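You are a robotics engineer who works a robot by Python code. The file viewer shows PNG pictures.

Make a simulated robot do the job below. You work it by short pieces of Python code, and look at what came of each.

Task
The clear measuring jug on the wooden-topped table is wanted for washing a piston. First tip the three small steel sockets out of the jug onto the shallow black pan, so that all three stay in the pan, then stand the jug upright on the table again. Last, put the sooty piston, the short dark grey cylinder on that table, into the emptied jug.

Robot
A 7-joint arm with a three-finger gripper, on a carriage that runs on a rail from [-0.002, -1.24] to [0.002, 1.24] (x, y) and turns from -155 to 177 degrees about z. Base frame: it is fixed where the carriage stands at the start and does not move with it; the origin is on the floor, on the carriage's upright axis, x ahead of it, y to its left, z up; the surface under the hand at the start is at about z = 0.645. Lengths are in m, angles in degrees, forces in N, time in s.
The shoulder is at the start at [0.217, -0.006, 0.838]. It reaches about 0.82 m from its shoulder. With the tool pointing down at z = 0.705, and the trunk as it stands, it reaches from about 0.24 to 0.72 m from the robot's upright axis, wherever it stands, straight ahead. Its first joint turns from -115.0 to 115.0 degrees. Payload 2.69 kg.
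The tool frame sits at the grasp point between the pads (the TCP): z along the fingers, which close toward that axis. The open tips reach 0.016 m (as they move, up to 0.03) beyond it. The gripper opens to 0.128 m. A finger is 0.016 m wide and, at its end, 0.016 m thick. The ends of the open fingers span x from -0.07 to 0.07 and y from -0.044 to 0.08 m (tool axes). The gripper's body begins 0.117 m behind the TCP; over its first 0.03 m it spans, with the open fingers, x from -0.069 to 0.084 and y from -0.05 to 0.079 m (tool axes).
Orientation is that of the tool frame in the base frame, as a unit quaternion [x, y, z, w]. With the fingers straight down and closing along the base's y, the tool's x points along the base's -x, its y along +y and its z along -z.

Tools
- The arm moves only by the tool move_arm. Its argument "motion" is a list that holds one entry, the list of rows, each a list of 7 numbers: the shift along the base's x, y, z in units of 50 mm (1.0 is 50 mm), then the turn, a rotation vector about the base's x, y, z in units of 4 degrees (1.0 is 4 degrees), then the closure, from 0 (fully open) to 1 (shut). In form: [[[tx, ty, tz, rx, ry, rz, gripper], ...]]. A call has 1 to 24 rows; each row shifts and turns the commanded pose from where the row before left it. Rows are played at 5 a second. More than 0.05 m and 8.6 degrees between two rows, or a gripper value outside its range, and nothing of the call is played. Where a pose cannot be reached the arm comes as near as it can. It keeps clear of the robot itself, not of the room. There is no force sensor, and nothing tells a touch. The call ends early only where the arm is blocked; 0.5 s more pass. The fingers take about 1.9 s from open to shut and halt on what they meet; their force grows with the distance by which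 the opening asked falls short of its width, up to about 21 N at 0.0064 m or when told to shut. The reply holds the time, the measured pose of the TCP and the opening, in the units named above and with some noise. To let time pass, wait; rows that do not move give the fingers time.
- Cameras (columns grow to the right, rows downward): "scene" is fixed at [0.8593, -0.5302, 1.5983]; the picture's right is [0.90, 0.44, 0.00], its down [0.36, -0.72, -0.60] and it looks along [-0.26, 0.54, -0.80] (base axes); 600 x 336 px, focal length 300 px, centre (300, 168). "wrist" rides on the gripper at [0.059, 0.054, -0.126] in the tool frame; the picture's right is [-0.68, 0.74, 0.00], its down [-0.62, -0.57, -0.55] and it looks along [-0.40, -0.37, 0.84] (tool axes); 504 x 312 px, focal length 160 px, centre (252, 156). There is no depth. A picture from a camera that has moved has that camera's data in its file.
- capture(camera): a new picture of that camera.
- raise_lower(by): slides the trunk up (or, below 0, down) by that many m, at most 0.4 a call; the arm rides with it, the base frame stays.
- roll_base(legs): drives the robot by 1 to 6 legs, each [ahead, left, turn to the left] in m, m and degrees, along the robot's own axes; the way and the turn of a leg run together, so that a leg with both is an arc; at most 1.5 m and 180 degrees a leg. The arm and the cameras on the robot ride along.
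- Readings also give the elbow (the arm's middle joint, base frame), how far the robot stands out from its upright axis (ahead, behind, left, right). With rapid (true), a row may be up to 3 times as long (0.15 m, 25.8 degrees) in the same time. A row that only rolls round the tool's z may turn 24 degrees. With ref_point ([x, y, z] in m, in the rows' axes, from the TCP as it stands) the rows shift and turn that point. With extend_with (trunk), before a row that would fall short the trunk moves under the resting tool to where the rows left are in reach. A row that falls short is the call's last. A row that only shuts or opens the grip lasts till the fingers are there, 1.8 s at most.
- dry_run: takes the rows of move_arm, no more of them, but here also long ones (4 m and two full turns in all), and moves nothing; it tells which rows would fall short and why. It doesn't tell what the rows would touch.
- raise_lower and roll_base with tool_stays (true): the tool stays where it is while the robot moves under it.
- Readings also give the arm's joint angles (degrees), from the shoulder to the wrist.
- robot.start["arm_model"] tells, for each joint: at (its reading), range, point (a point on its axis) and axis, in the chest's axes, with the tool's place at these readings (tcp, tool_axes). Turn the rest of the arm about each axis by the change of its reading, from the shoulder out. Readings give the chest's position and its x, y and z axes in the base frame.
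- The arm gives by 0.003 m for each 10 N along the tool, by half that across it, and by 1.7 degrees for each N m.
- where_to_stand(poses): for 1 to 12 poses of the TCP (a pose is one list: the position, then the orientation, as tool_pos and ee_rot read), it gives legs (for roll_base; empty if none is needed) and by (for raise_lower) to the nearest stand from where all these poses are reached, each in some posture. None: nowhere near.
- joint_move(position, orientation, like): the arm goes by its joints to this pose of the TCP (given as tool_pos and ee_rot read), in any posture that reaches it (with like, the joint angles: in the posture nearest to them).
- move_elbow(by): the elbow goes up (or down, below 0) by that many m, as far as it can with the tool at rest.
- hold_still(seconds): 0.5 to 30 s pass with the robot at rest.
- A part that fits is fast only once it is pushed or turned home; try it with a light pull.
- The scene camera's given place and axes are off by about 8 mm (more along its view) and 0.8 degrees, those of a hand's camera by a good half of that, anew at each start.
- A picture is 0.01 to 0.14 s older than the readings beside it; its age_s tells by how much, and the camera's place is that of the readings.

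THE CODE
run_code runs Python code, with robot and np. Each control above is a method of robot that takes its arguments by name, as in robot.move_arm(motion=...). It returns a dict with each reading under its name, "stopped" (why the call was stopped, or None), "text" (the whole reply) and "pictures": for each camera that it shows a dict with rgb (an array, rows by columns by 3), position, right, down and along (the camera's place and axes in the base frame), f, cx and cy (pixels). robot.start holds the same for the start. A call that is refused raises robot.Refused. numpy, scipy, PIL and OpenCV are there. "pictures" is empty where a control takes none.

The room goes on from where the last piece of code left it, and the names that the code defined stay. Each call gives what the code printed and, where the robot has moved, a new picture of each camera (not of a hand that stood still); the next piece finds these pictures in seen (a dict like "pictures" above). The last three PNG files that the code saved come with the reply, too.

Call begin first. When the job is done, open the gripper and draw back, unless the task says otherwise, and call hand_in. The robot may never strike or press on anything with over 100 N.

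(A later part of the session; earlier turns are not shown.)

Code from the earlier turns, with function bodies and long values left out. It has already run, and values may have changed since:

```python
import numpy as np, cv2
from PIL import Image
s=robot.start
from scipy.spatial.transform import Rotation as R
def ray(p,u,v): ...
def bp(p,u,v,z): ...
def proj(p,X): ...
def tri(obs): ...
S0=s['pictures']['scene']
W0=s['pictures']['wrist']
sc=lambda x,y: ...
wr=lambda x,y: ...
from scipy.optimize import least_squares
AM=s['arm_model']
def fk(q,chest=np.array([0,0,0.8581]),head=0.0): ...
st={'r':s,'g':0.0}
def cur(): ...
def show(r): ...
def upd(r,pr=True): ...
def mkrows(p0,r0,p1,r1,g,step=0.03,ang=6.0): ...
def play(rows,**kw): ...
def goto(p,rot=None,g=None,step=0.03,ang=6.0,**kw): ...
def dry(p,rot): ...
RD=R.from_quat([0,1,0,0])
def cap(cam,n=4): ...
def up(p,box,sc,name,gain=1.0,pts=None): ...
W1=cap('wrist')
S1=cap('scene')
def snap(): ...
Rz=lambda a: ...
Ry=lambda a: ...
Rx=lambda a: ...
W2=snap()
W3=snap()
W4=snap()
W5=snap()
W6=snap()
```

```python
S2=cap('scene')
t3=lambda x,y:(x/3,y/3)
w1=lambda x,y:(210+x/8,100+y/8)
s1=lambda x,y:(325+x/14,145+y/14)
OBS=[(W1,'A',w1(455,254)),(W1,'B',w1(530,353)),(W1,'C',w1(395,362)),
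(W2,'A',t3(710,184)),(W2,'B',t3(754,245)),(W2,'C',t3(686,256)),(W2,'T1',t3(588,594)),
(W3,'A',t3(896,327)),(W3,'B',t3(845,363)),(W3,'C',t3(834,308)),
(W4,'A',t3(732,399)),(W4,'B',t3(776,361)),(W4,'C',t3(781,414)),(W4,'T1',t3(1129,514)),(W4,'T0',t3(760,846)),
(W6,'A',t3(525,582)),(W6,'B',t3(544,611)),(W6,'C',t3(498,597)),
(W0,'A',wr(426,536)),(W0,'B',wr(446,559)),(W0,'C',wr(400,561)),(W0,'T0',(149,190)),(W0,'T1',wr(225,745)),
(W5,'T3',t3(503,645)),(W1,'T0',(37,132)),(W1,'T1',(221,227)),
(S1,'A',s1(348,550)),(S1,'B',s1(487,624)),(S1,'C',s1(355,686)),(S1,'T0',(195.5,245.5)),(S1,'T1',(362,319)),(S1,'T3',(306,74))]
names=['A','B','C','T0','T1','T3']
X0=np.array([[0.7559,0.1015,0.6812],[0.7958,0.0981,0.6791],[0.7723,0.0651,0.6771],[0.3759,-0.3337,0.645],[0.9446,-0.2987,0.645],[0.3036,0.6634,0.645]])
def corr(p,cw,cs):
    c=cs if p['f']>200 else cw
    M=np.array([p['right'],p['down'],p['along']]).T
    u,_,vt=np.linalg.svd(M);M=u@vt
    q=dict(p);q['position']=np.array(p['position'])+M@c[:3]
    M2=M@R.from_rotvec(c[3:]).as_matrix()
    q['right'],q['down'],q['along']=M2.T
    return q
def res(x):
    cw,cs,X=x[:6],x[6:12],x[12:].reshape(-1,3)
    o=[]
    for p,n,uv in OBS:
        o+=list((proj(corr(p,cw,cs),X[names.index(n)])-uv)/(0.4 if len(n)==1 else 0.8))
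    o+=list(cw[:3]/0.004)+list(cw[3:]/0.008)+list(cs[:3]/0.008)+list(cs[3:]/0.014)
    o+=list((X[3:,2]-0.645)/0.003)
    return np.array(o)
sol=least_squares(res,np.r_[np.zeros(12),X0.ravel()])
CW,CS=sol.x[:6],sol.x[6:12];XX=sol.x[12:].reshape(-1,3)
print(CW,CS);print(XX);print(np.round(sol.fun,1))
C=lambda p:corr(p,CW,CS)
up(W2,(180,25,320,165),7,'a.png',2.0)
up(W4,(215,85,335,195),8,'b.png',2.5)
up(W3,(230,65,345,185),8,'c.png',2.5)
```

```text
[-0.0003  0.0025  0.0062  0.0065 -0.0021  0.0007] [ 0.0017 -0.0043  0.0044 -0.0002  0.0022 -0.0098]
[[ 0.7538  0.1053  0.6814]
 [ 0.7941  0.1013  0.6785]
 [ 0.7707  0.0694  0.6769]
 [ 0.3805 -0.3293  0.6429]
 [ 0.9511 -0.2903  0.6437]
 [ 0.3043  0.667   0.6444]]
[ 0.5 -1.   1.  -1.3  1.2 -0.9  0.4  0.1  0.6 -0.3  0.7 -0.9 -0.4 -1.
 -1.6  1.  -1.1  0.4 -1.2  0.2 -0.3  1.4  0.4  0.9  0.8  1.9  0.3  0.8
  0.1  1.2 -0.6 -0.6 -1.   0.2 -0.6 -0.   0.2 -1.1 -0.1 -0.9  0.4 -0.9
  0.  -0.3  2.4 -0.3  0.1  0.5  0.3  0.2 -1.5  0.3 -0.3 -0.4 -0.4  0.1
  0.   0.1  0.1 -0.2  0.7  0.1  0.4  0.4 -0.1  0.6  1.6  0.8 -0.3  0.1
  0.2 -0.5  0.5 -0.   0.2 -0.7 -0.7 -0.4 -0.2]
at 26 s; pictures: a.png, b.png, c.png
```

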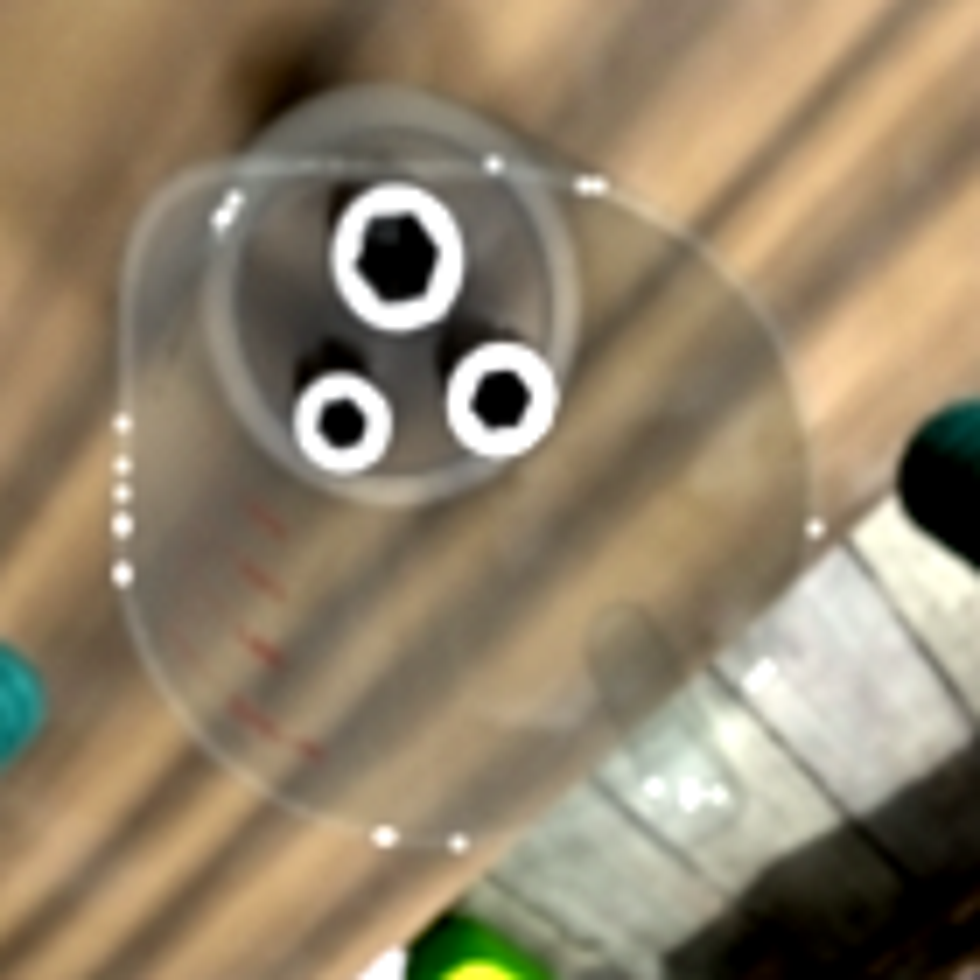

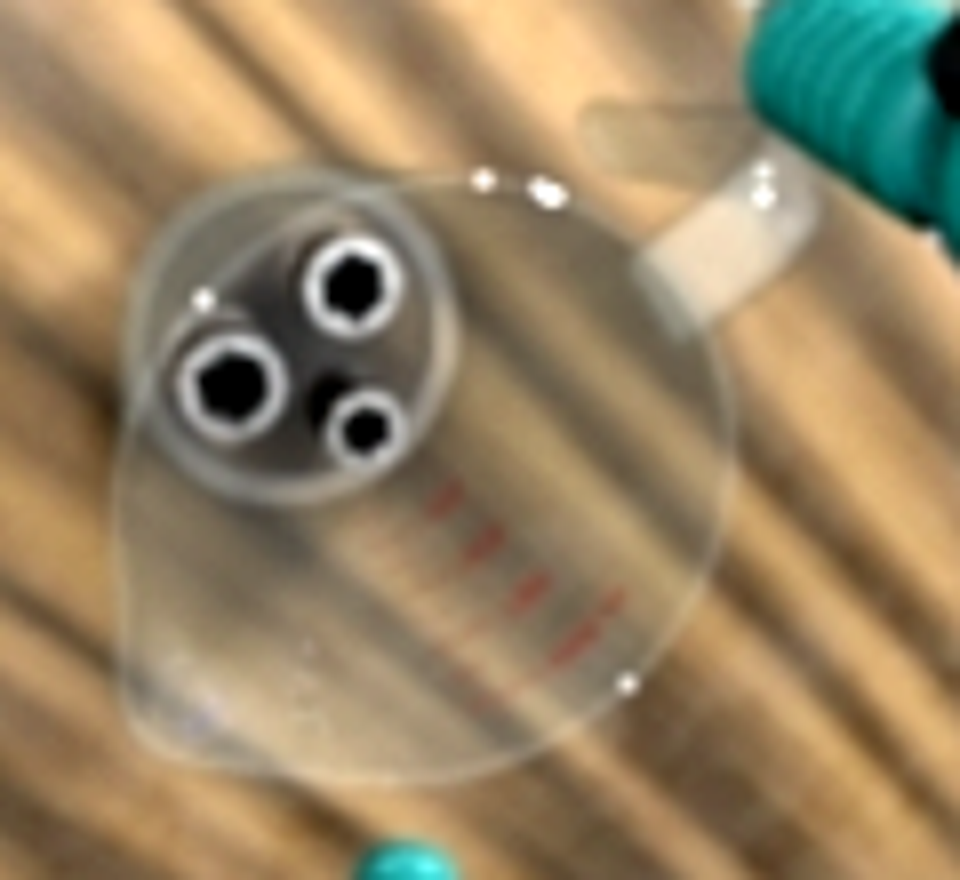

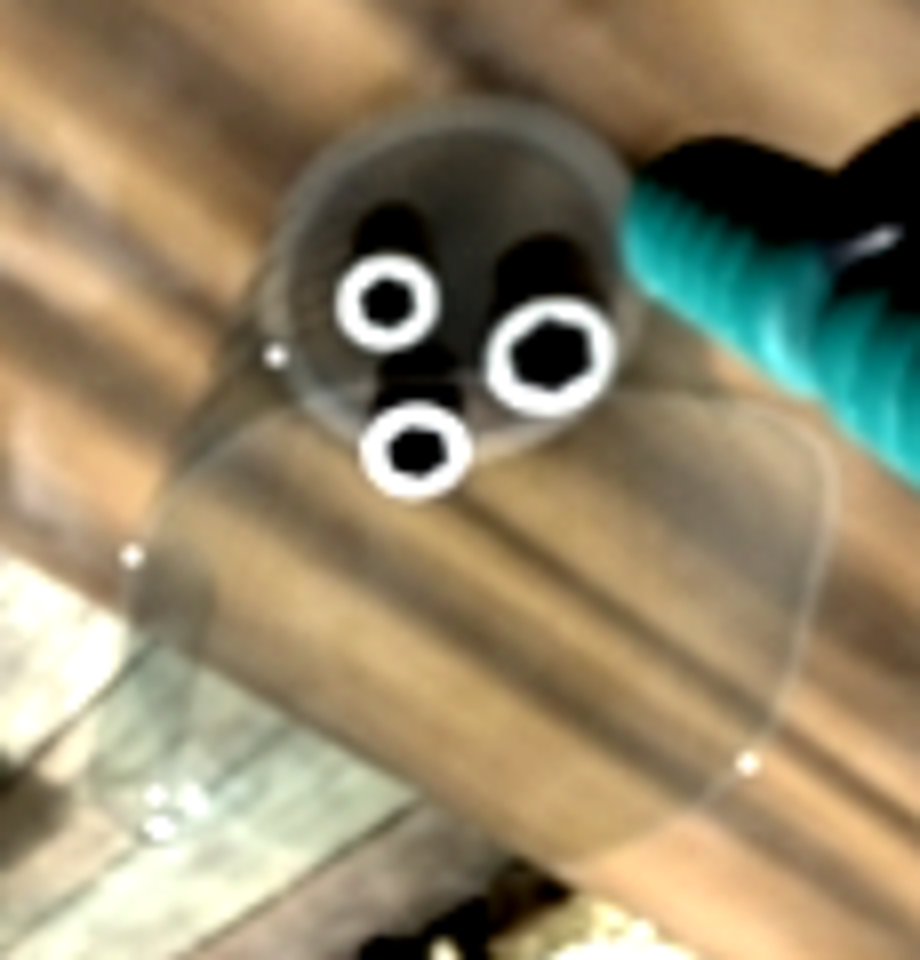

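```python
w2=lambda x,y:(180+x/7,25+y/7)
w4=lambda x,y:(215+x/8,85+y/8)
w3=lambda x,y:(230+x/8,65+y/8)
rim=[(W2,w2(*a)) for a in [(590,185),(700,245),(785,350),(815,528),(458,843),(385,836),(250,785),(170,700),(122,573)]]+\
[(W4,w4(*a)) for a in [(484,180),(548,192),(735,430),(715,540),(628,683),(520,758),(400,783),(204,298),(300,215)]]+\
[(W3,w3(*a)) for a in [(132,555),(200,460),(300,402),(748,763),(660,835)]]+\
[(W1,w1(*a)) for a in [(236,606),(764,524),(720,385),(640,325),(330,712)]]+\
[(S1,s1(*a)) for a in [(483,188),(678,327),(707,412),(707,441),(526,580),(590,235),(265,480)]]
def fitc(obs,x0,zfix=None):
    def f(x):
        z=x[3] if zfix is None else zfix
        return [np.linalg.norm(bp(C(p),*uv,z)[:2]-x[:2])-x[2] for p,uv in obs]
    so=least_squares(f,x0);print(so.x,np.round(so.fun*1000,1));return so.x
RIM=fitc(rim,[0.77,0.09,0.055,0.78])
base=[(W2,w2(*a)) for a in [(207,300),(400,505),(580,310),(270,440),(520,450)]]+\
[(W4,w4(*a)) for a in [(460,340),(280,505),(400,455),(420,225),(170,455)]]+\
[(W3,w3(*a)) for a in [(470,98),(270,270),(330,155),(590,135)]]+\
[(W1,w1(*a)) for a in [(450,122),(605,250),(340,165),(560,165)]]+[(S1,s1(*a)) for a in [(390,855),(198,680),(548,730),(270,815),(490,820)]]
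BASE=fitc(base,[0.77,0.09,0.045,0.65])
for nm,p,f,pts in [('W2',W2,w2,[(122,423),(125,280),(160,195),(230,162),(350,162),(494,164)]),('W4',W4,w4,[(118,500),(122,620),(125,690),(150,735),(200,762),(280,775)]),('W3',W3,w3,[(650,390),(750,400),(815,435),(835,490),(810,620)])]:
    for a in pts:
        X=bp(C(p),*f(*a),RIM[3])-np.r_[RIM[:2],0]; print(nm,np.hypot(*X[:2]).round(4),np.degrees(np.arctan2(X[1],X[0])).round(1))
for nm,o in [('hend',[(W4,w4(590,138)),(W2,w2(612,622)),(S1,s1(715,815)),(W3,w3(178,555))]),('hcorner',[(W4,w4(790,180)),(W2,w2(705,805)),(S1,s1(805,585)),(W3,w3(130,800))]),('hroot',[(W4,w4(665,300)),(S1,s1(680,522))])]:
    X,e=tri([(C(p),*uv) for p,uv in o]);d=X[:2]-RIM[:2];print(nm,X,e,np.hypot(*d),np.degrees(np.arctan2(d[1],d[0])))
print(bp(C(W4),*w4(690,215),0.77)-bp(C(W4),*w4(750,285),0.77))
```

```text
[0.772  0.0909 0.0588 0.7877] [-0.2 -0.5 -0.3  0.3  0.3 -0.3  0.5  0.   0.   0.5  0.7  1.  -0.7 -0.8
 -0.4 -0.9 -0.3  0.9 -0.6 -0.1 -0.1  1.4  2.1  0.8 -1.3  0.2  1.1  1.9
 -0.3 -2.3 -0.1  0.8  0.2 -2.4 -0.9]
[0.7725 0.091  0.0482 0.6448] [-0.8  1.9  1.3 -1.6  1.4  1.4  0.3 -0.6  0.6 -0.3  1.2 -2.9 -0.9  2.6
 -0.3 -0.4  0.9 -1.7  1.5 -1.7 -1.7  0.7 -1. ]
W2 0.0606 -160.5
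W2 0.0679 -176.4
W2 0.0709 174.3
W2 0.0686 166.2
W2 0.0624 153.8
W2 0.0593 136.0
W4 0.0583 130.4
W4 0.0609 152.6
W4 0.0665 164.5
W4 0.0684 173.6
W4 0.0661 -176.6
W4 0.0606 -162.6
W3 0.0624 -164.5
W3 0.0684 -175.7
W3 0.071 175.0
W3 0.069 166.3
W3 0.0609 145.0
hend [0.8667 0.0804 0.6711] [array([ 0.8, -0.1]), array([-1. , -0.7]), array([ 0.5, -0.2]), array([ 0.2, -0. ])] 0.09519885417111323 -6.332869813971613
hcorner [0.8633 0.0825 0.7691] [array([-1.1, -0.6]), array([-0.2,  0.8]), array([-0.4,  0.3]), array([-0. ,  0.7])] 0.09164815509546345 -5.230309902462376
hroot [0.8315 0.0835 0.775 ] [array([ 0.3, -0.4]), array([-0.2, -0. ])] 0.05991977050656055 -7.057899473917895
[-0.001   0.0198  0.    ]
at 26 s; pictures: none, as the robot has not moved
```

```python
# camera in tool frame
def toolcam(p):
    q=C(p);P,Rt=p['tool'];M=Rt.as_matrix()
    o=dict(q);o['position']=M.T@(q['position']-P)
    for k in ['right','down','along']:o[k]=M.T@q[k]
    return o
TC=toolcam(W4);print(TC['position'])
def onplane(uv,az,off=0):
    e=np.array([np.cos(np.radians(az)),np.sin(np.radians(az)),0]);n=np.array([-e[1],e[0],0])
    d=ray(TC,*uv);o=TC['position'];sg=np.sign(o@n)
    X=o+d*(sg*off-o@n)/(d@n);return np.round([X@e,X[2]],4)
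print('F1 tip',onplane(t3(955,277),90),'dist base',onplane(t3(1010,310),90),'cap',onplane(t3(1035,258),90,0.009),'mid end',onplane(t3(1140,385),90),'cap2',onplane(t3(1212,310),90,0.011),'prox',onplane(t3(1255,420),90),onplane(t3(1285,900),90))
print('F2 tip',onplane(t3(530,372),-30),'dist base',onplane(t3(485,415),-30),'cap',onplane(t3(435,392),-30,0.009),'mid end',onplane(t3(370,530),-30),'cap2',onplane(t3(272,500),-30,0.011),'prox',onplane(t3(265,600),-30),onplane(t3(255,900),-30))
up(W5,(135,5,285,150),6,'a.png',3.0)
up(W6,(205,70,345,195),7,'b.png',3.0)
up(S2,(320,100,385,165),14,'c.png',2.0)
```

```text
[ 0.0573  0.0517 -0.1214]
F1 tip [0.0733 0.018 ] dist base [ 0.0732 -0.0162] cap [ 0.0802 -0.022 ] mid end [ 0.0734 -0.0574] cap2 [ 0.0801 -0.0654] prox [ 0.0764 -0.0724] [ 0.0491 -0.1096]
F2 tip [0.0745 0.0195] dist base [ 0.0744 -0.0102] cap [ 0.0811 -0.0196] mid end [ 0.0734 -0.0555] cap2 [ 0.0807 -0.0635] prox [ 0.077  -0.0726] [ 0.0532 -0.1047]
at 26 s; pictures: a.png, b.png, c.png
```

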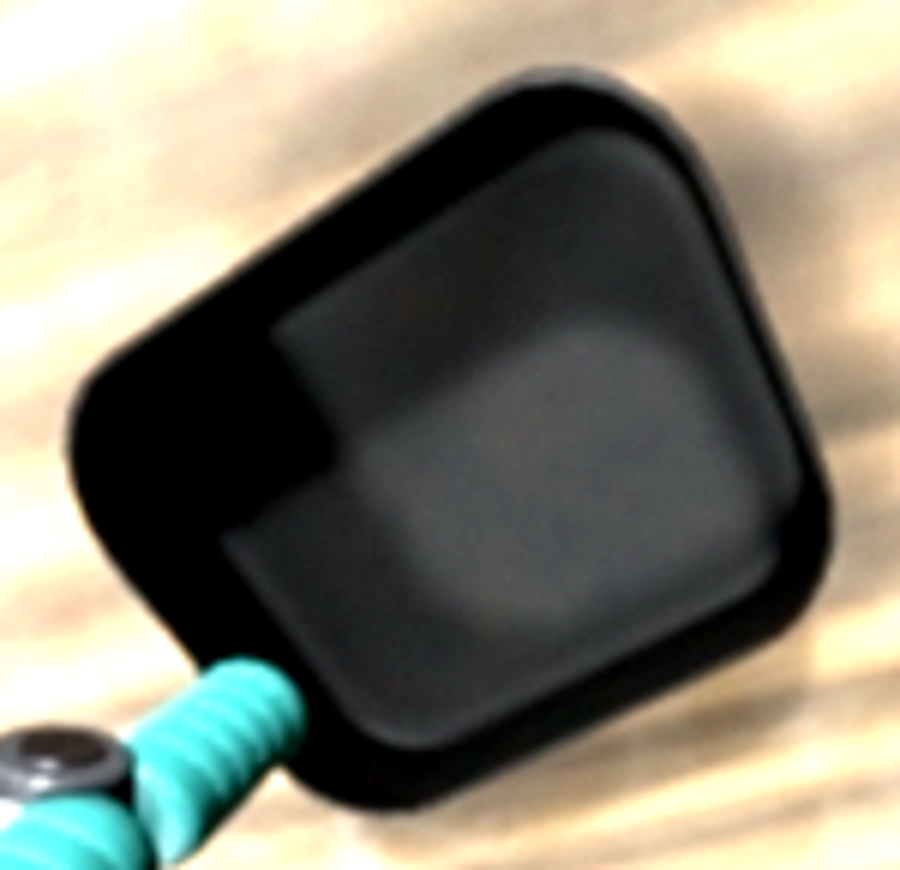

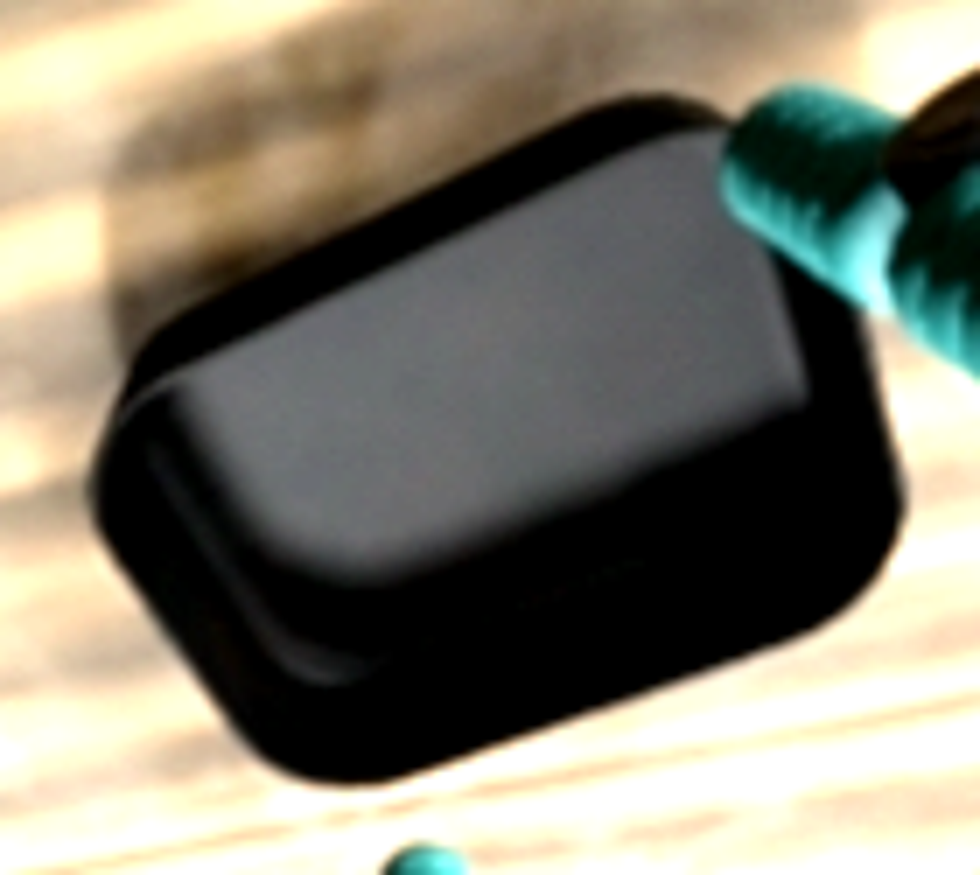

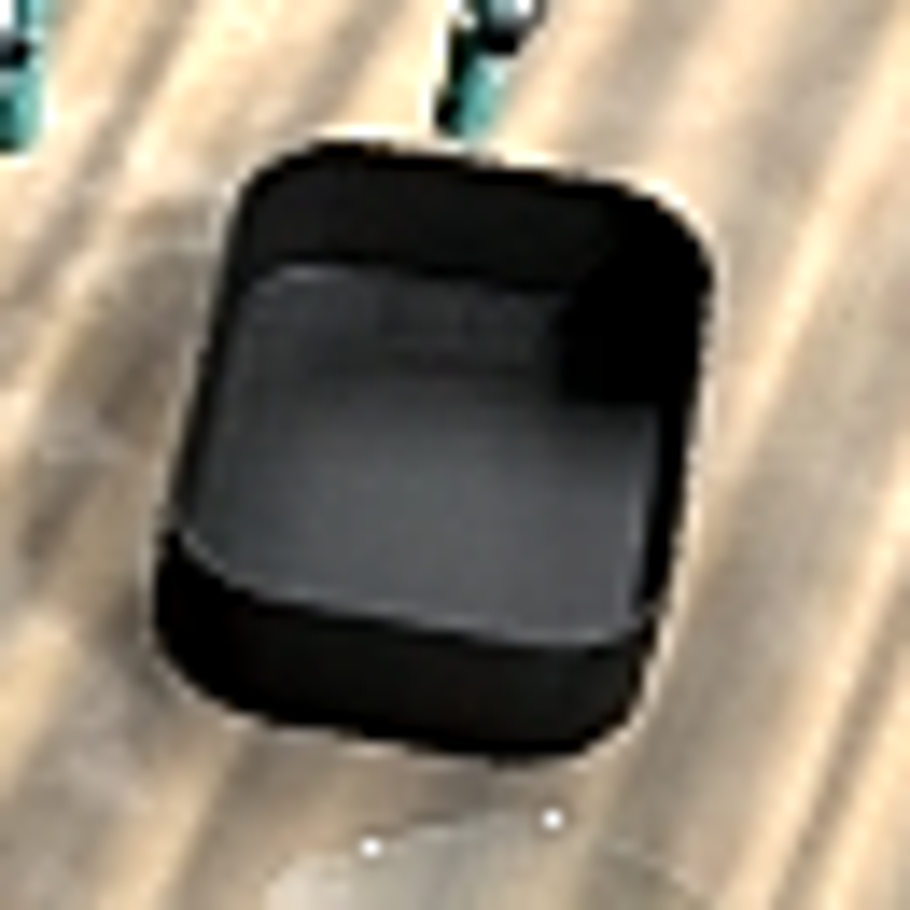

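```python
w5=lambda x,y:(135+x/6,5+y/6); w6=lambda x,y:(205+x/7,70+y/7); s2=lambda x,y:(320+x/14,100+y/14)
pr=[(W5,w5(*a)) for a in [(560,66),(400,150),(200,293),(68,440),(130,580),(390,812),(600,725),(790,630),(833,520),(770,320),(690,145)]]+\
[(W6,w6(*a)) for a in [(88,490),(180,660),(350,785),(600,705),(830,620),(905,510),(872,360),(400,268),(250,345),(680,133)]]+\
[(S2,s2(*a)) for a in [(340,143),(480,162),(620,187),(712,270),(690,450),(665,590),(570,645),(400,620),(250,595),(172,500),(205,340),(240,195)]]
def sdrr(P,x):
    c,sn=np.cos(x[2]),np.sin(x[2]);d=P[:2]-x[:2];q=np.abs([c*d[0]+sn*d[1],-sn*d[0]+c*d[1]])-x[3:5]+x[5]
    return np.linalg.norm(np.maximum(q,0))+min(max(q),0)-x[5]
so=least_squares(lambda x:[sdrr(bp(C(p),*uv,x[6]),x) for p,uv in pr],[0.66,0.36,0.25,0.07,0.1,0.03,0.7])
PAN=so.x;print(PAN,np.degrees(PAN[2]),np.round(so.fun*1000,1))
def circ(c,r,z,n=60):
    a=np.linspace(0,2*np.pi,n,endpoint=False);return np.c_[c[0]+r*np.cos(a),c[1]+r*np.sin(a),np.full(n,z)]
pc=[0.617,-0.074]
ov=[circ(pc,0.024,0.645),circ(pc,0.024,0.707)]
up(C(W2),(35,40,135,120),9,'a.png',2.0,ov)
up(C(S2),(275,185,315,230),20,'b.png',1.5,ov)
up(C(W0),(225,175,260,215),20,'c.png',1.5,ov)
```

```text
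[0.6584 0.3672 0.2387 0.0735 0.0987 0.0362 0.6954] 13.679245796304766 [-1.5 -0.6 -1.6 -1.5  0.9  2.3  4.1  4.1  0.7  1.3 -0.9 -0.1  1.2 -0.8
  0.   1.   3.   2.5 -0.4 -1.7  1.6 -2.9 -1.8 -2.2  2.   2.1  0.6 -0.8
 -1.  -0.2 -3.3 -2.7 -3.3]
at 26 s; pictures: a.png, b.png, c.png
```

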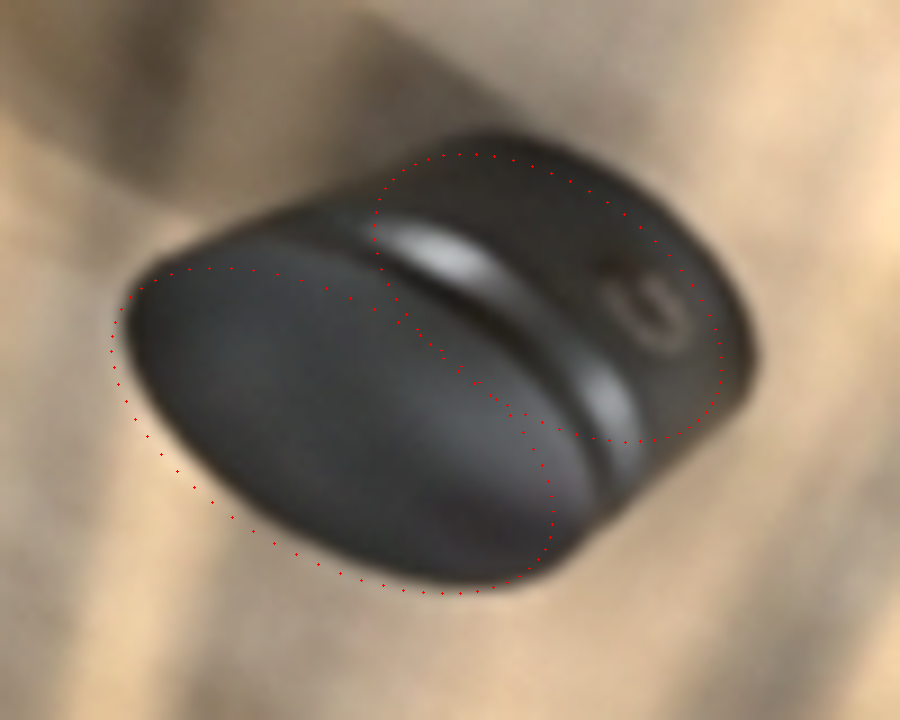

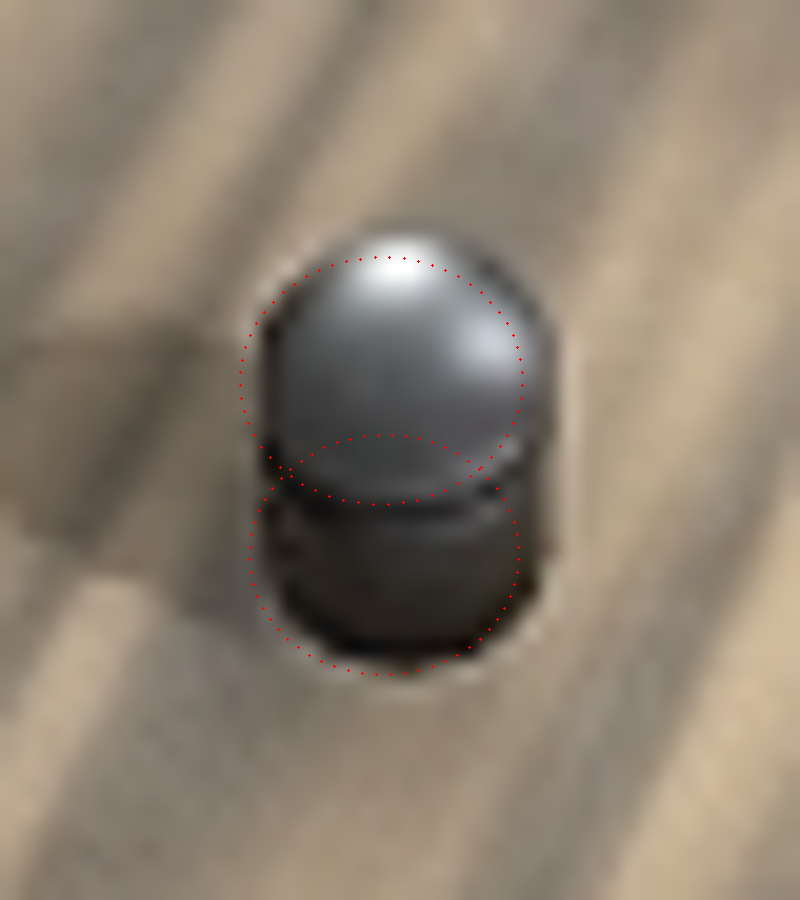

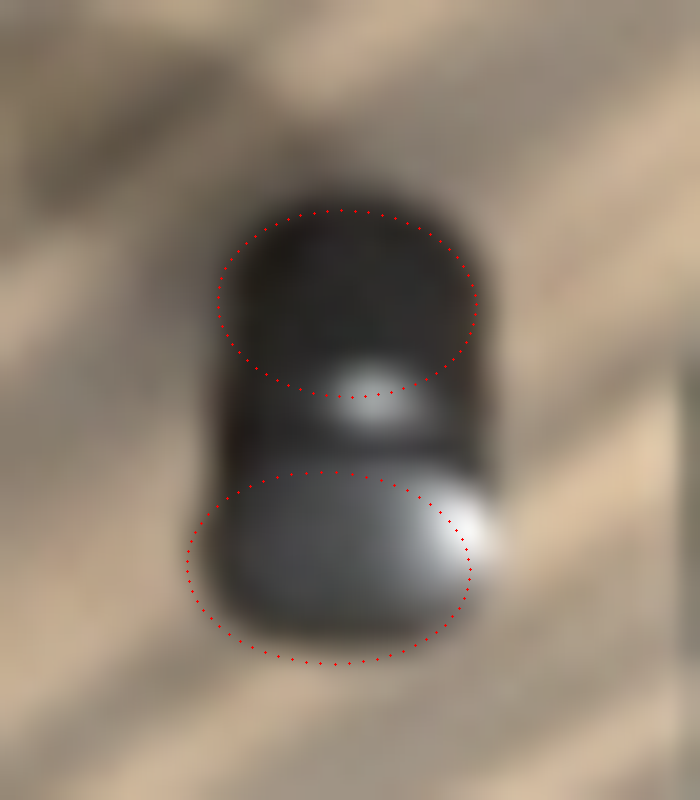

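```python
for q4 in (2,10,15,20,25,30,40):
    q=list(AM['at']);q[3]=q4;pos,rot,pts=fk(q);print(q4,np.linalg.norm(pts[5]-pts[2]).round(4))
ZT=0.645;JC=np.array([0.7722,0.0909]);JH=0.7877;HAZ=-6.0
def jug_pts():
    P=[]
    for z in np.linspace(ZT,JH,72):
        for a in np.arange(0,360,1.5):
            r=0.0485+(0.0595-0.0485)*(z-ZT)/(JH-ZT)
            da=(a-174+180)%360-180
            r+=0.012*np.exp(-(da/16)**2)*max(0,(z-(JH-0.04))/0.04)
            P.append([r*np.cos(np.radians(a)),r*np.sin(np.radians(a)),z])
    H=[]
    for w in np.linspace(-0.01,0.01,9):
        for r in np.linspace(0.058,0.098,20):H.append([r,w,0.780]);H.append([r,w,0.770])
        for z in np.linspace(0.668,0.78,50):H.append([0.099,w,z]);H.append([0.089,w,z])
    H=Rz(HAZ).apply(H)
    return np.array(P),H
JB,JHD=jug_pts(); JOFF=np.r_[JC,0]
def fing(P,Rt,rho):
    adv=(0.072-rho)*0.7
    out=[]
    for az in (90,210,330):
        e=np.array([np.cos(np.radians(az)),np.sin(np.radians(az)),0])
        out.append((P+Rt.apply(e*rho+[0,0,0.009+adv]),P+Rt.apply(e*rho+[0,0,-0.06+adv])))
    return out
def segd(Q,a,b):
    d=b-a;t=np.clip((Q-a)@d/(d@d),0,1);D=np.linalg.norm(Q-a-t[:,None]*d,axis=1);i=D.argmin();return D[i]-0.008,t[i]*0.069,Q[i]
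def graspR(alpha,phib,f1az):
    Rv=Rz(f1az-90)*RD
    ax=np.array([-np.sin(np.radians(phib)),np.cos(np.radians(phib)),0])
    return R.from_rotvec(ax*np.radians(alpha))*Rv
def solveg(alpha,phib,f1az,z):
    Rt=graspR(alpha,phib,f1az)
    f=lambda x:[segd(JB+JOFF,a,b)[0] for a,b in fing(np.r_[x[:2],z],Rt,x[2])]
    so=least_squares(f,[*JC,0.072],diff_step=1e-3,x_scale=0.01)
    P=np.r_[so.x[:2],z]
    print('a',alpha,phib,f1az,'P',P,'open',round(2*so.x[2]-0.016,4),'wrist',P-Rt.apply([0,0,0.28]))
    for (a,b),(a2,b2) in zip(fing(P,Rt,so.x[2]),fing(P,Rt,0.072)):
        d,t,Q=segd(JB+JOFF,a,b);print('   contact',(Q-JOFF),'from tip',round(t,4),'tipz',a[2].round(4),'open clear',segd(JB+JOFF,a2,b2)[0].round(4),'handle',segd(JHD+JOFF,a2,b2)[0].round(4))
    return P,Rt
for a in [(0,250,256,0.775),(22,256,256,0.768),(22,245,256,0.768),(22,240,256,0.768),(22,210,208,0.768),(25,245,256,0.766),(22,105,92,0.768)]:
    solveg(*a)
```

```text
2 0.5215
10 0.5245
15 0.5251
20 0.5247
25 0.5233
30 0.521
40 0.5133
a 0 250 256 P [0.7722 0.0909 0.775 ] open 0.119 wrist [0.7722 0.0909 1.055 ]
   contact [-0.0139 -0.0579  0.7877] from tip 0.0249 tipz 0.7628 open clear 0.0045 handle 0.0836
   contact [-0.0432  0.041   0.7877] from tip 0.0249 tipz 0.7628 open clear 0.0045 handle 0.1118
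   contact [0.057  0.0169 0.7877] from tip 0.0249 tipz 0.7628 open clear 0.0045 handle 0.009
a 22 256 256 P [0.7718 0.0896 0.768 ] open 0.1254 wrist [ 0.7464 -0.0122  1.0276]
   contact [-0.0129 -0.0538  0.7334] from tip 0.0 tipz 0.7323 open clear 0.0015 handle 0.0853
   contact [-0.0464  0.0376  0.7877] from tip 0.0182 tipz 0.7721 open clear 0.0013 handle 0.1113
   contact [0.0585 0.0108 0.7877] from tip 0.0184 tipz 0.7721 open clear 0.0013 handle 0.0047
a 22 245 256 P [0.7724 0.0895 0.768 ] open 0.1251 wrist [ 0.7281 -0.0056  1.0276]
   contact [-0.0115 -0.0541  0.7334] from tip 0.0 tipz 0.7328 open clear 0.0017 handle 0.0842
   contact [-0.0474  0.0364  0.7877] from tip 0.023 tipz 0.7673 open clear 0.0014 handle 0.111
   contact [0.0582 0.0124 0.7877] from tip 0.0144 tipz 0.7761 open clear 0.0014 handle 0.0056
a 22 240 256 P [0.7728 0.0895 0.768 ] open 0.1247 wrist [ 0.7203 -0.0013  1.0276]
   contact [-0.0101 -0.0544  0.7334] from tip 0.0 tipz 0.7333 open clear 0.0019 handle 0.0836
   contact [-0.0474  0.0364  0.7877] from tip 0.0251 tipz 0.765 open clear 0.0016 handle 0.1105
   contact [0.0582 0.0124 0.7877] from tip 0.0131 tipz 0.7776 open clear 0.0016 handle 0.006
a 22 210 208 P [0.7709 0.0903 0.768 ] open 0.1253 wrist [0.6801 0.0379 1.0276]
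   contact [-0.0493 -0.0251  0.7334] from tip 0.0 tipz 0.7323 open clear 0.0015 handle 0.1128
   contact [-0.0031  0.0594  0.7877] from tip 0.0176 tipz 0.7728 open clear 0.0013 handle 0.0807
   contact [ 0.0472 -0.0362  0.7877] from tip 0.0191 tipz 0.7712 open clear 0.0013 handle 0.0138
a 25 245 256 P [0.7724 0.089  0.766 ] open 0.1267 wrist [ 0.7224 -0.0183  1.0198]
   contact [-0.0114 -0.0538  0.7294] from tip 0.0 tipz 0.7278 open clear 0.0008 handle 0.0851
   contact [-0.0484  0.0352  0.7877] from tip 0.0236 tipz 0.7672 open clear 0.0007 handle 0.1108
   contact [0.0585 0.0108 0.7877] from tip 0.0138 tipz 0.7772 open clear 0.0007 handle 0.0044
a 22 105 92 P [0.7728 0.0922 0.768 ] open 0.125 wrist [0.7457 0.1935 1.0276]
   contact [0.     0.0553 0.7334] from tip 0.0 tipz 0.7329 open clear 0.0018 handle 0.084
   contact [ 0.0544 -0.0242  0.7877] from tip 0.0139 tipz 0.7767 open clear 0.0015 handle 0.0057
   contact [-0.0539 -0.0257  0.7877] from tip 0.0238 tipz 0.7664 open clear 0.0015 handle 0.1108
at 26 s; pictures: none, as the robot has not moved
```

```python
LO=np.array(AM['range'])[:,0];HI=np.array(AM['range'])[:,1]
def ik(P,Rt,q0,chest,head=0.0):
    def f(q):
        pos,rot,pts=fk(q,chest,head)
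        return np.r_[(pos-P)*1000,(R.from_matrix(rot)*Rt.inv()).as_rotvec(degrees=True)*3,(q-q0)*0.01]
    so=least_squares(f,np.clip(q0,LO+.1,HI-.1),bounds=(LO,HI));return so.x,np.linalg.norm(so.fun[:6])
PG,RG=solveg(20,208,208,0.768)
PAZ=28.0  # pouring side of the jug (azimuth as it stands)
LIP0=np.r_[JC+0.0595*np.array([np.cos(np.radians(PAZ)),np.sin(np.radians(PAZ))]),JH]
def pourpose(lip,az,th):
    ax=np.array([-np.sin(np.radians(az)),np.cos(np.radians(az)),0])
    D=R.from_rotvec(ax*np.radians(th))*Rz(az-PAZ)
    return np.array(lip)+D.apply(PG-LIP0),D*RG,D
q=np.array(st['r']['joint angles'])
qg,e=ik(PG,RG,q,np.array([0,0,1.005]));print('grasp',qg.round(0),e)
for az,cy,cz in [(104,0.40,0.95),(104,0.45,0.92),(120,0.35,0.95)]:
    print(az,cy,cz);q=qg
    for th,lz in [(0,0.86),(20,0.85),(40,0.82),(60,0.785),(75,0.76),(90,0.735),(105,0.722),(120,0.725),(130,0.75)]:
        lip=[0.664,0.345,lz];P,Rt,D=pourpose(lip,az,th)
        q,e=ik(P,Rt,q,np.array([0,cy,cz]));pts=fk(q,np.array([0,cy,cz]))[2]
        print(th,P,q.round(0),round(e,2),'elbow',pts[3].round(2),'wrist',pts[5].round(3))
```

```text
a 20 208 208 P [0.7715 0.0905 0.768 ] open 0.1245 wrist [0.6869 0.0456 1.0311]
   contact [-0.0487 -0.0265  0.7354] from tip 0.0 tipz 0.7344 open clear 0.002 handle 0.1126
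   contact [-0.0031  0.0594  0.7877] from tip 0.0198 tipz 0.7704 open clear 0.0017 handle 0.0803
   contact [ 0.0481 -0.035   0.7877] from tip 0.0195 tipz 0.7704 open clear 0.0017 handle 0.0136
grasp [  25.  -38.   63.   53.   -7.   52. -123.] 0.008340096473131236
104 0.4 0.95
0 [0.6786 0.2865 0.8403] [  51.  -59.   33.   87.  -24.   47. -172.] 119.69 elbow [0.34 0.3  1.17] wrist [0.561 0.332 1.084]
20 [0.6793 0.2834 0.8521] [  37.  -46.   30.   91.  -39.   51. -172.] 83.83 elbow [0.36 0.33 1.18] wrist [0.571 0.364 1.09 ]
40 [0.6782 0.2879 0.8437] [  20.  -30.   31.   93.  -53.   58. -172.] 45.04 elbow [0.38 0.38 1.18] wrist [0.593 0.412 1.074]
60 [0.6754 0.2992 0.8274] [   2.  -13.   39.   89.  -69.   70. -172.] 7.44 elbow [0.42 0.44 1.15] wrist [0.621 0.476 1.036]
75 [0.6724 0.3114 0.8132] [  -2.  -15.   47.   89.  -85.   80. -160.] 0.0 elbow [0.44 0.48 1.12] wrist [0.617 0.534 0.974]
90 [0.6688 0.3259 0.7953] [  -6.  -17.   59.   87.  -99.   93. -152.] 0.0 elbow [0.46 0.52 1.07] wrist [0.605 0.581 0.891]
105 [0.6648 0.3417 0.7854] [ -10.  -15.   73.   79. -113.  111. -153.] 0.0 elbow [0.47 0.55 1.  ] wrist [0.597 0.612 0.81 ]
120 [0.6608 0.3577 0.7871] [ -15.  -10.   87.   67. -132.  131. -165.] 0.0 elbow [0.47 0.57 0.93] wrist [0.594 0.625 0.738]
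130 [0.6583 0.368  0.8089] [ -36.   17.   91.   62. -150.  140. -172.] 3.36 elbow [0.46 0.58 0.91] wrist [0.59  0.623 0.716]
104 0.45 0.92
0 [0.6786 0.2865 0.8403] [  54.  -58.   30.   87.  -27.   47. -172.] 133.44 elbow [0.33 0.33 1.15] wrist [0.549 0.35  1.073]
20 [0.6793 0.2834 0.8521] [  41.  -46.   27.   92.  -42.   50. -172.] 97.26 elbow [0.34 0.36 1.16] wrist [0.559 0.38  1.076]
40 [0.6782 0.2879 0.8437] [  25.  -31.   28.   95.  -57.   56. -172.] 56.82 elbow [0.37 0.4  1.16] wrist [0.581 0.423 1.061]
60 [0.6754 0.2992 0.8274] [   7.  -14.   34.   93.  -71.   66. -172.] 16.1 elbow [0.4  0.46 1.14] wrist [0.609 0.481 1.027]
75 [0.6724 0.3114 0.8132] [   2.  -15.   42.   92.  -86.   78. -164.] 0.0 elbow [0.43 0.49 1.11] wrist [0.617 0.534 0.974]
90 [0.6688 0.3259 0.7953] [  -1.  -18.   53.   93. -102.   91. -152.] 0.0 elbow [0.45 0.53 1.07] wrist [0.605 0.581 0.891]
105 [0.6648 0.3417 0.7854] [  -4.  -18.   66.   88. -115.  108. -150.] 0.0 elbow [0.47 0.56 1.  ] wrist [0.597 0.612 0.81 ]
120 [0.6608 0.3577 0.7871] [  -8.  -14.   79.   79. -132.  128. -158.] 0.0 elbow [0.48 0.58 0.94] wrist [0.594 0.625 0.738]
130 [0.6583 0.368  0.8089] [ -11.  -10.   84.   75. -149.  144. -170.] 0.0 elbow [0.48 0.58 0.92] wrist [0.595 0.623 0.713]
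120 0.35 0.95
0 [0.6942 0.2927 0.8403] [  40.  -53.   30.   97.  -31.   37. -172.] 137.49 elbow [0.35 0.29 1.18] wrist [0.553 0.339 1.069]
20 [0.6957 0.2901 0.8521] [  28.  -42.   28.  100.  -45.   41. -172.] 96.27 elbow [0.36 0.31 1.19] wrist [0.559 0.364 1.076]
40 [0.6934 0.294  0.8437] [  14.  -28.   29.  101.  -58.   48. -172.] 50.86 elbow [0.38 0.35 1.19] wrist [0.573 0.403 1.065]
60 [0.6876 0.3041 0.8274] [  -2.  -13.   34.   98.  -71.   59. -172.] 5.19 elbow [0.4  0.41 1.17] wrist [0.59  0.461 1.037]
75 [0.6813 0.315  0.8132] [  -4.  -19.   41.  103.  -91.   69. -152.] 0.0 elbow [0.42 0.45 1.14] wrist [0.567 0.514 0.974]
90 [0.6738 0.3279 0.7953] [  -6.  -24.   54.  103. -106.   85. -139.] 0.0 elbow [0.43 0.49 1.09] wrist [0.542 0.556 0.891]
105 [0.6657 0.342  0.7854] [ -10.  -24.   68.   97. -118.  104. -138.] 0.0 elbow [0.45 0.53 1.03] wrist [0.526 0.584 0.81 ]
120 [0.6574 0.3563 0.7871] [ -13.  -21.   81.   87. -132.  126. -146.] 0.0 elbow [0.45 0.55 0.96] wrist [0.52  0.595 0.738]
130 [0.6521 0.3655 0.8089] [ -15.  -19.   86.   82. -147.  143. -158.] 0.0 elbow [0.45 0.55 0.93] wrist [0.521 0.593 0.713]
at 26 s; pictures: none, as the robot has not moved
```

```python
up(S0,(225,0,315,100),9,'a.png',1.0)
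up(S1,(305,60,395,160),9,'b.png',1.0)
RG0=RG
for roll in (120,-120):
    RG=RG0*Rz(roll)
    print('roll',roll,'cam dir',RG.apply([0.059,0.054,0]))
    qg,e=ik(PG,RG,np.array([25,-38,63,53,-7,52,((-123+roll+180)%360)-180.]),np.array([0,0,1.005]));print('grasp',qg.round(0),e)
RG=RG0*Rz(120)
qg,e=ik(PG,RG,np.array([25,-38,63,53,-7,52,0.]),np.array([0,0,1.005]))
for az,cy,cz in [(104,0.40,0.95),(120,0.35,0.95)]:
    print(az,cy,cz);q=qg
    for th,lz in [(0,0.86),(20,0.85),(40,0.82),(60,0.785),(75,0.76),(90,0.735),(105,0.722),(120,0.725),(130,0.75)]:
        lip=[0.664,0.345,lz];P,Rt,D=pourpose(lip,az,th)
        q,e=ik(P,Rt,q,np.array([0,cy,cz]));pts=fk(q,np.array([0,cy,cz]))[2]
        print(th,P,q.round(0),round(e,2),'elbow',pts[3].round(2),'wrist',pts[5].round(3))
```

```text
roll 120 cam dir [-0.0558  0.0567 -0.0082]
grasp [ 25. -38.  63.  53.  -6.  52.  -3.] 4.2969337034477334e-05
roll -120 cam dir [0.0729 0.0192 0.0267]
grasp [ 25. -38.  63.  53.  -6.  52. 117.] 5.130178065628607e-05
104 0.4 0.95
0 [0.6786 0.2865 0.8403] [  18.   -0.   66.   16.  -32.  135. -138.] 8.03 elbow [0.47 0.27 1.03] wrist [0.687 0.197 1.103]
20 [0.6793 0.2834 0.8521] [  35.  -32.   66.    7.  -51.  135. -128.] 0.01 elbow [0.47 0.3  1.03] wrist [0.679 0.283 1.132]
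40 [0.6782 0.2879 0.8437] [  47.  -58.   72.    2.  -69.  132. -117.] 0.0 elbow [0.45 0.34 1.01] wrist [0.655 0.381 1.107]
60 [0.6754 0.2992 0.8274] [  52.  -74.   79.    2.  -87.  128. -105.] 0.0 elbow [0.42 0.39 0.97] wrist [0.632 0.474 1.042]
75 [0.6724 0.3114 0.8132] [  50.  -79.   86.    4. -100.  129.  -98.] 0.0 elbow [0.41 0.42 0.94] wrist [0.617 0.534 0.974]
90 [0.6688 0.3259 0.7953] [  44.  -78.   93.    9. -114.  132.  -90.] 0.0 elbow [0.41 0.45 0.9 ] wrist [0.605 0.581 0.891]
105 [0.6648 0.3417 0.7854] [  34.  -70.   99.   15. -129.  139.  -86.] 0.0 elbow [0.41 0.48 0.87] wrist [0.597 0.612 0.81 ]
120 [0.6608 0.3577 0.7871] [  21.  -57.  104.   23. -147.  150.  -86.] 0.0 elbow [0.43 0.5  0.85] wrist [0.594 0.625 0.739]
130 [0.6583 0.368  0.8089] [  12.  -47.  101.   35. -164.  164.  -91.] 0.01 elbow [0.44 0.52 0.86] wrist [0.595 0.623 0.713]
120 0.35 0.95
0 [0.6942 0.2927 0.8403] [  12.   -0.   66.   16.  -34.  134. -148.] 20.1 elbow [0.48 0.26 1.04] wrist [0.705 0.214 1.104]
20 [0.6957 0.2901 0.8521] [  23.  -23.   66.    9.  -50.  134. -139.] 0.01 elbow [0.48 0.29 1.04] wrist [0.696 0.29  1.132]
40 [0.6934 0.294  0.8437] [  46.  -63.   72.    2.  -64.  126. -123.] 0.01 elbow [0.44 0.32 1.01] wrist [0.646 0.377 1.107]
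60 [0.6876 0.3041 0.8274] [  57.  -85.   79.    2.  -80.  118. -107.] 0.0 elbow [0.4  0.35 0.97] wrist [0.598 0.46  1.042]
75 [0.6813 0.315  0.8132] [ 59. -94.  86.   2. -94. 117. -97.] 0.0 elbow [0.38 0.38 0.93] wrist [0.567 0.514 0.974]
90 [0.6738 0.3279 0.7953] [  56.  -97.   95.    4. -109.  119.  -89.] 0.0 elbow [0.36 0.4  0.89] wrist [0.542 0.556 0.891]
105 [0.6657 0.342  0.7854] [  49.  -93.  101.    9. -125.  127.  -83.] 0.0 elbow [0.36 0.42 0.86] wrist [0.526 0.584 0.81 ]
120 [0.6574 0.3563 0.7871] [  39.  -84.  107.   15. -144.  139.  -83.] 0.0 elbow [0.37 0.44 0.83] wrist [0.52  0.595 0.739]
130 [0.6521 0.3655 0.8089] [  34.  -79.  109.   18. -160.  150.  -90.] 0.0 elbow [0.37 0.45 0.82] wrist [0.521 0.593 0.713]
at 26 s; pictures: a.png, b.png
```

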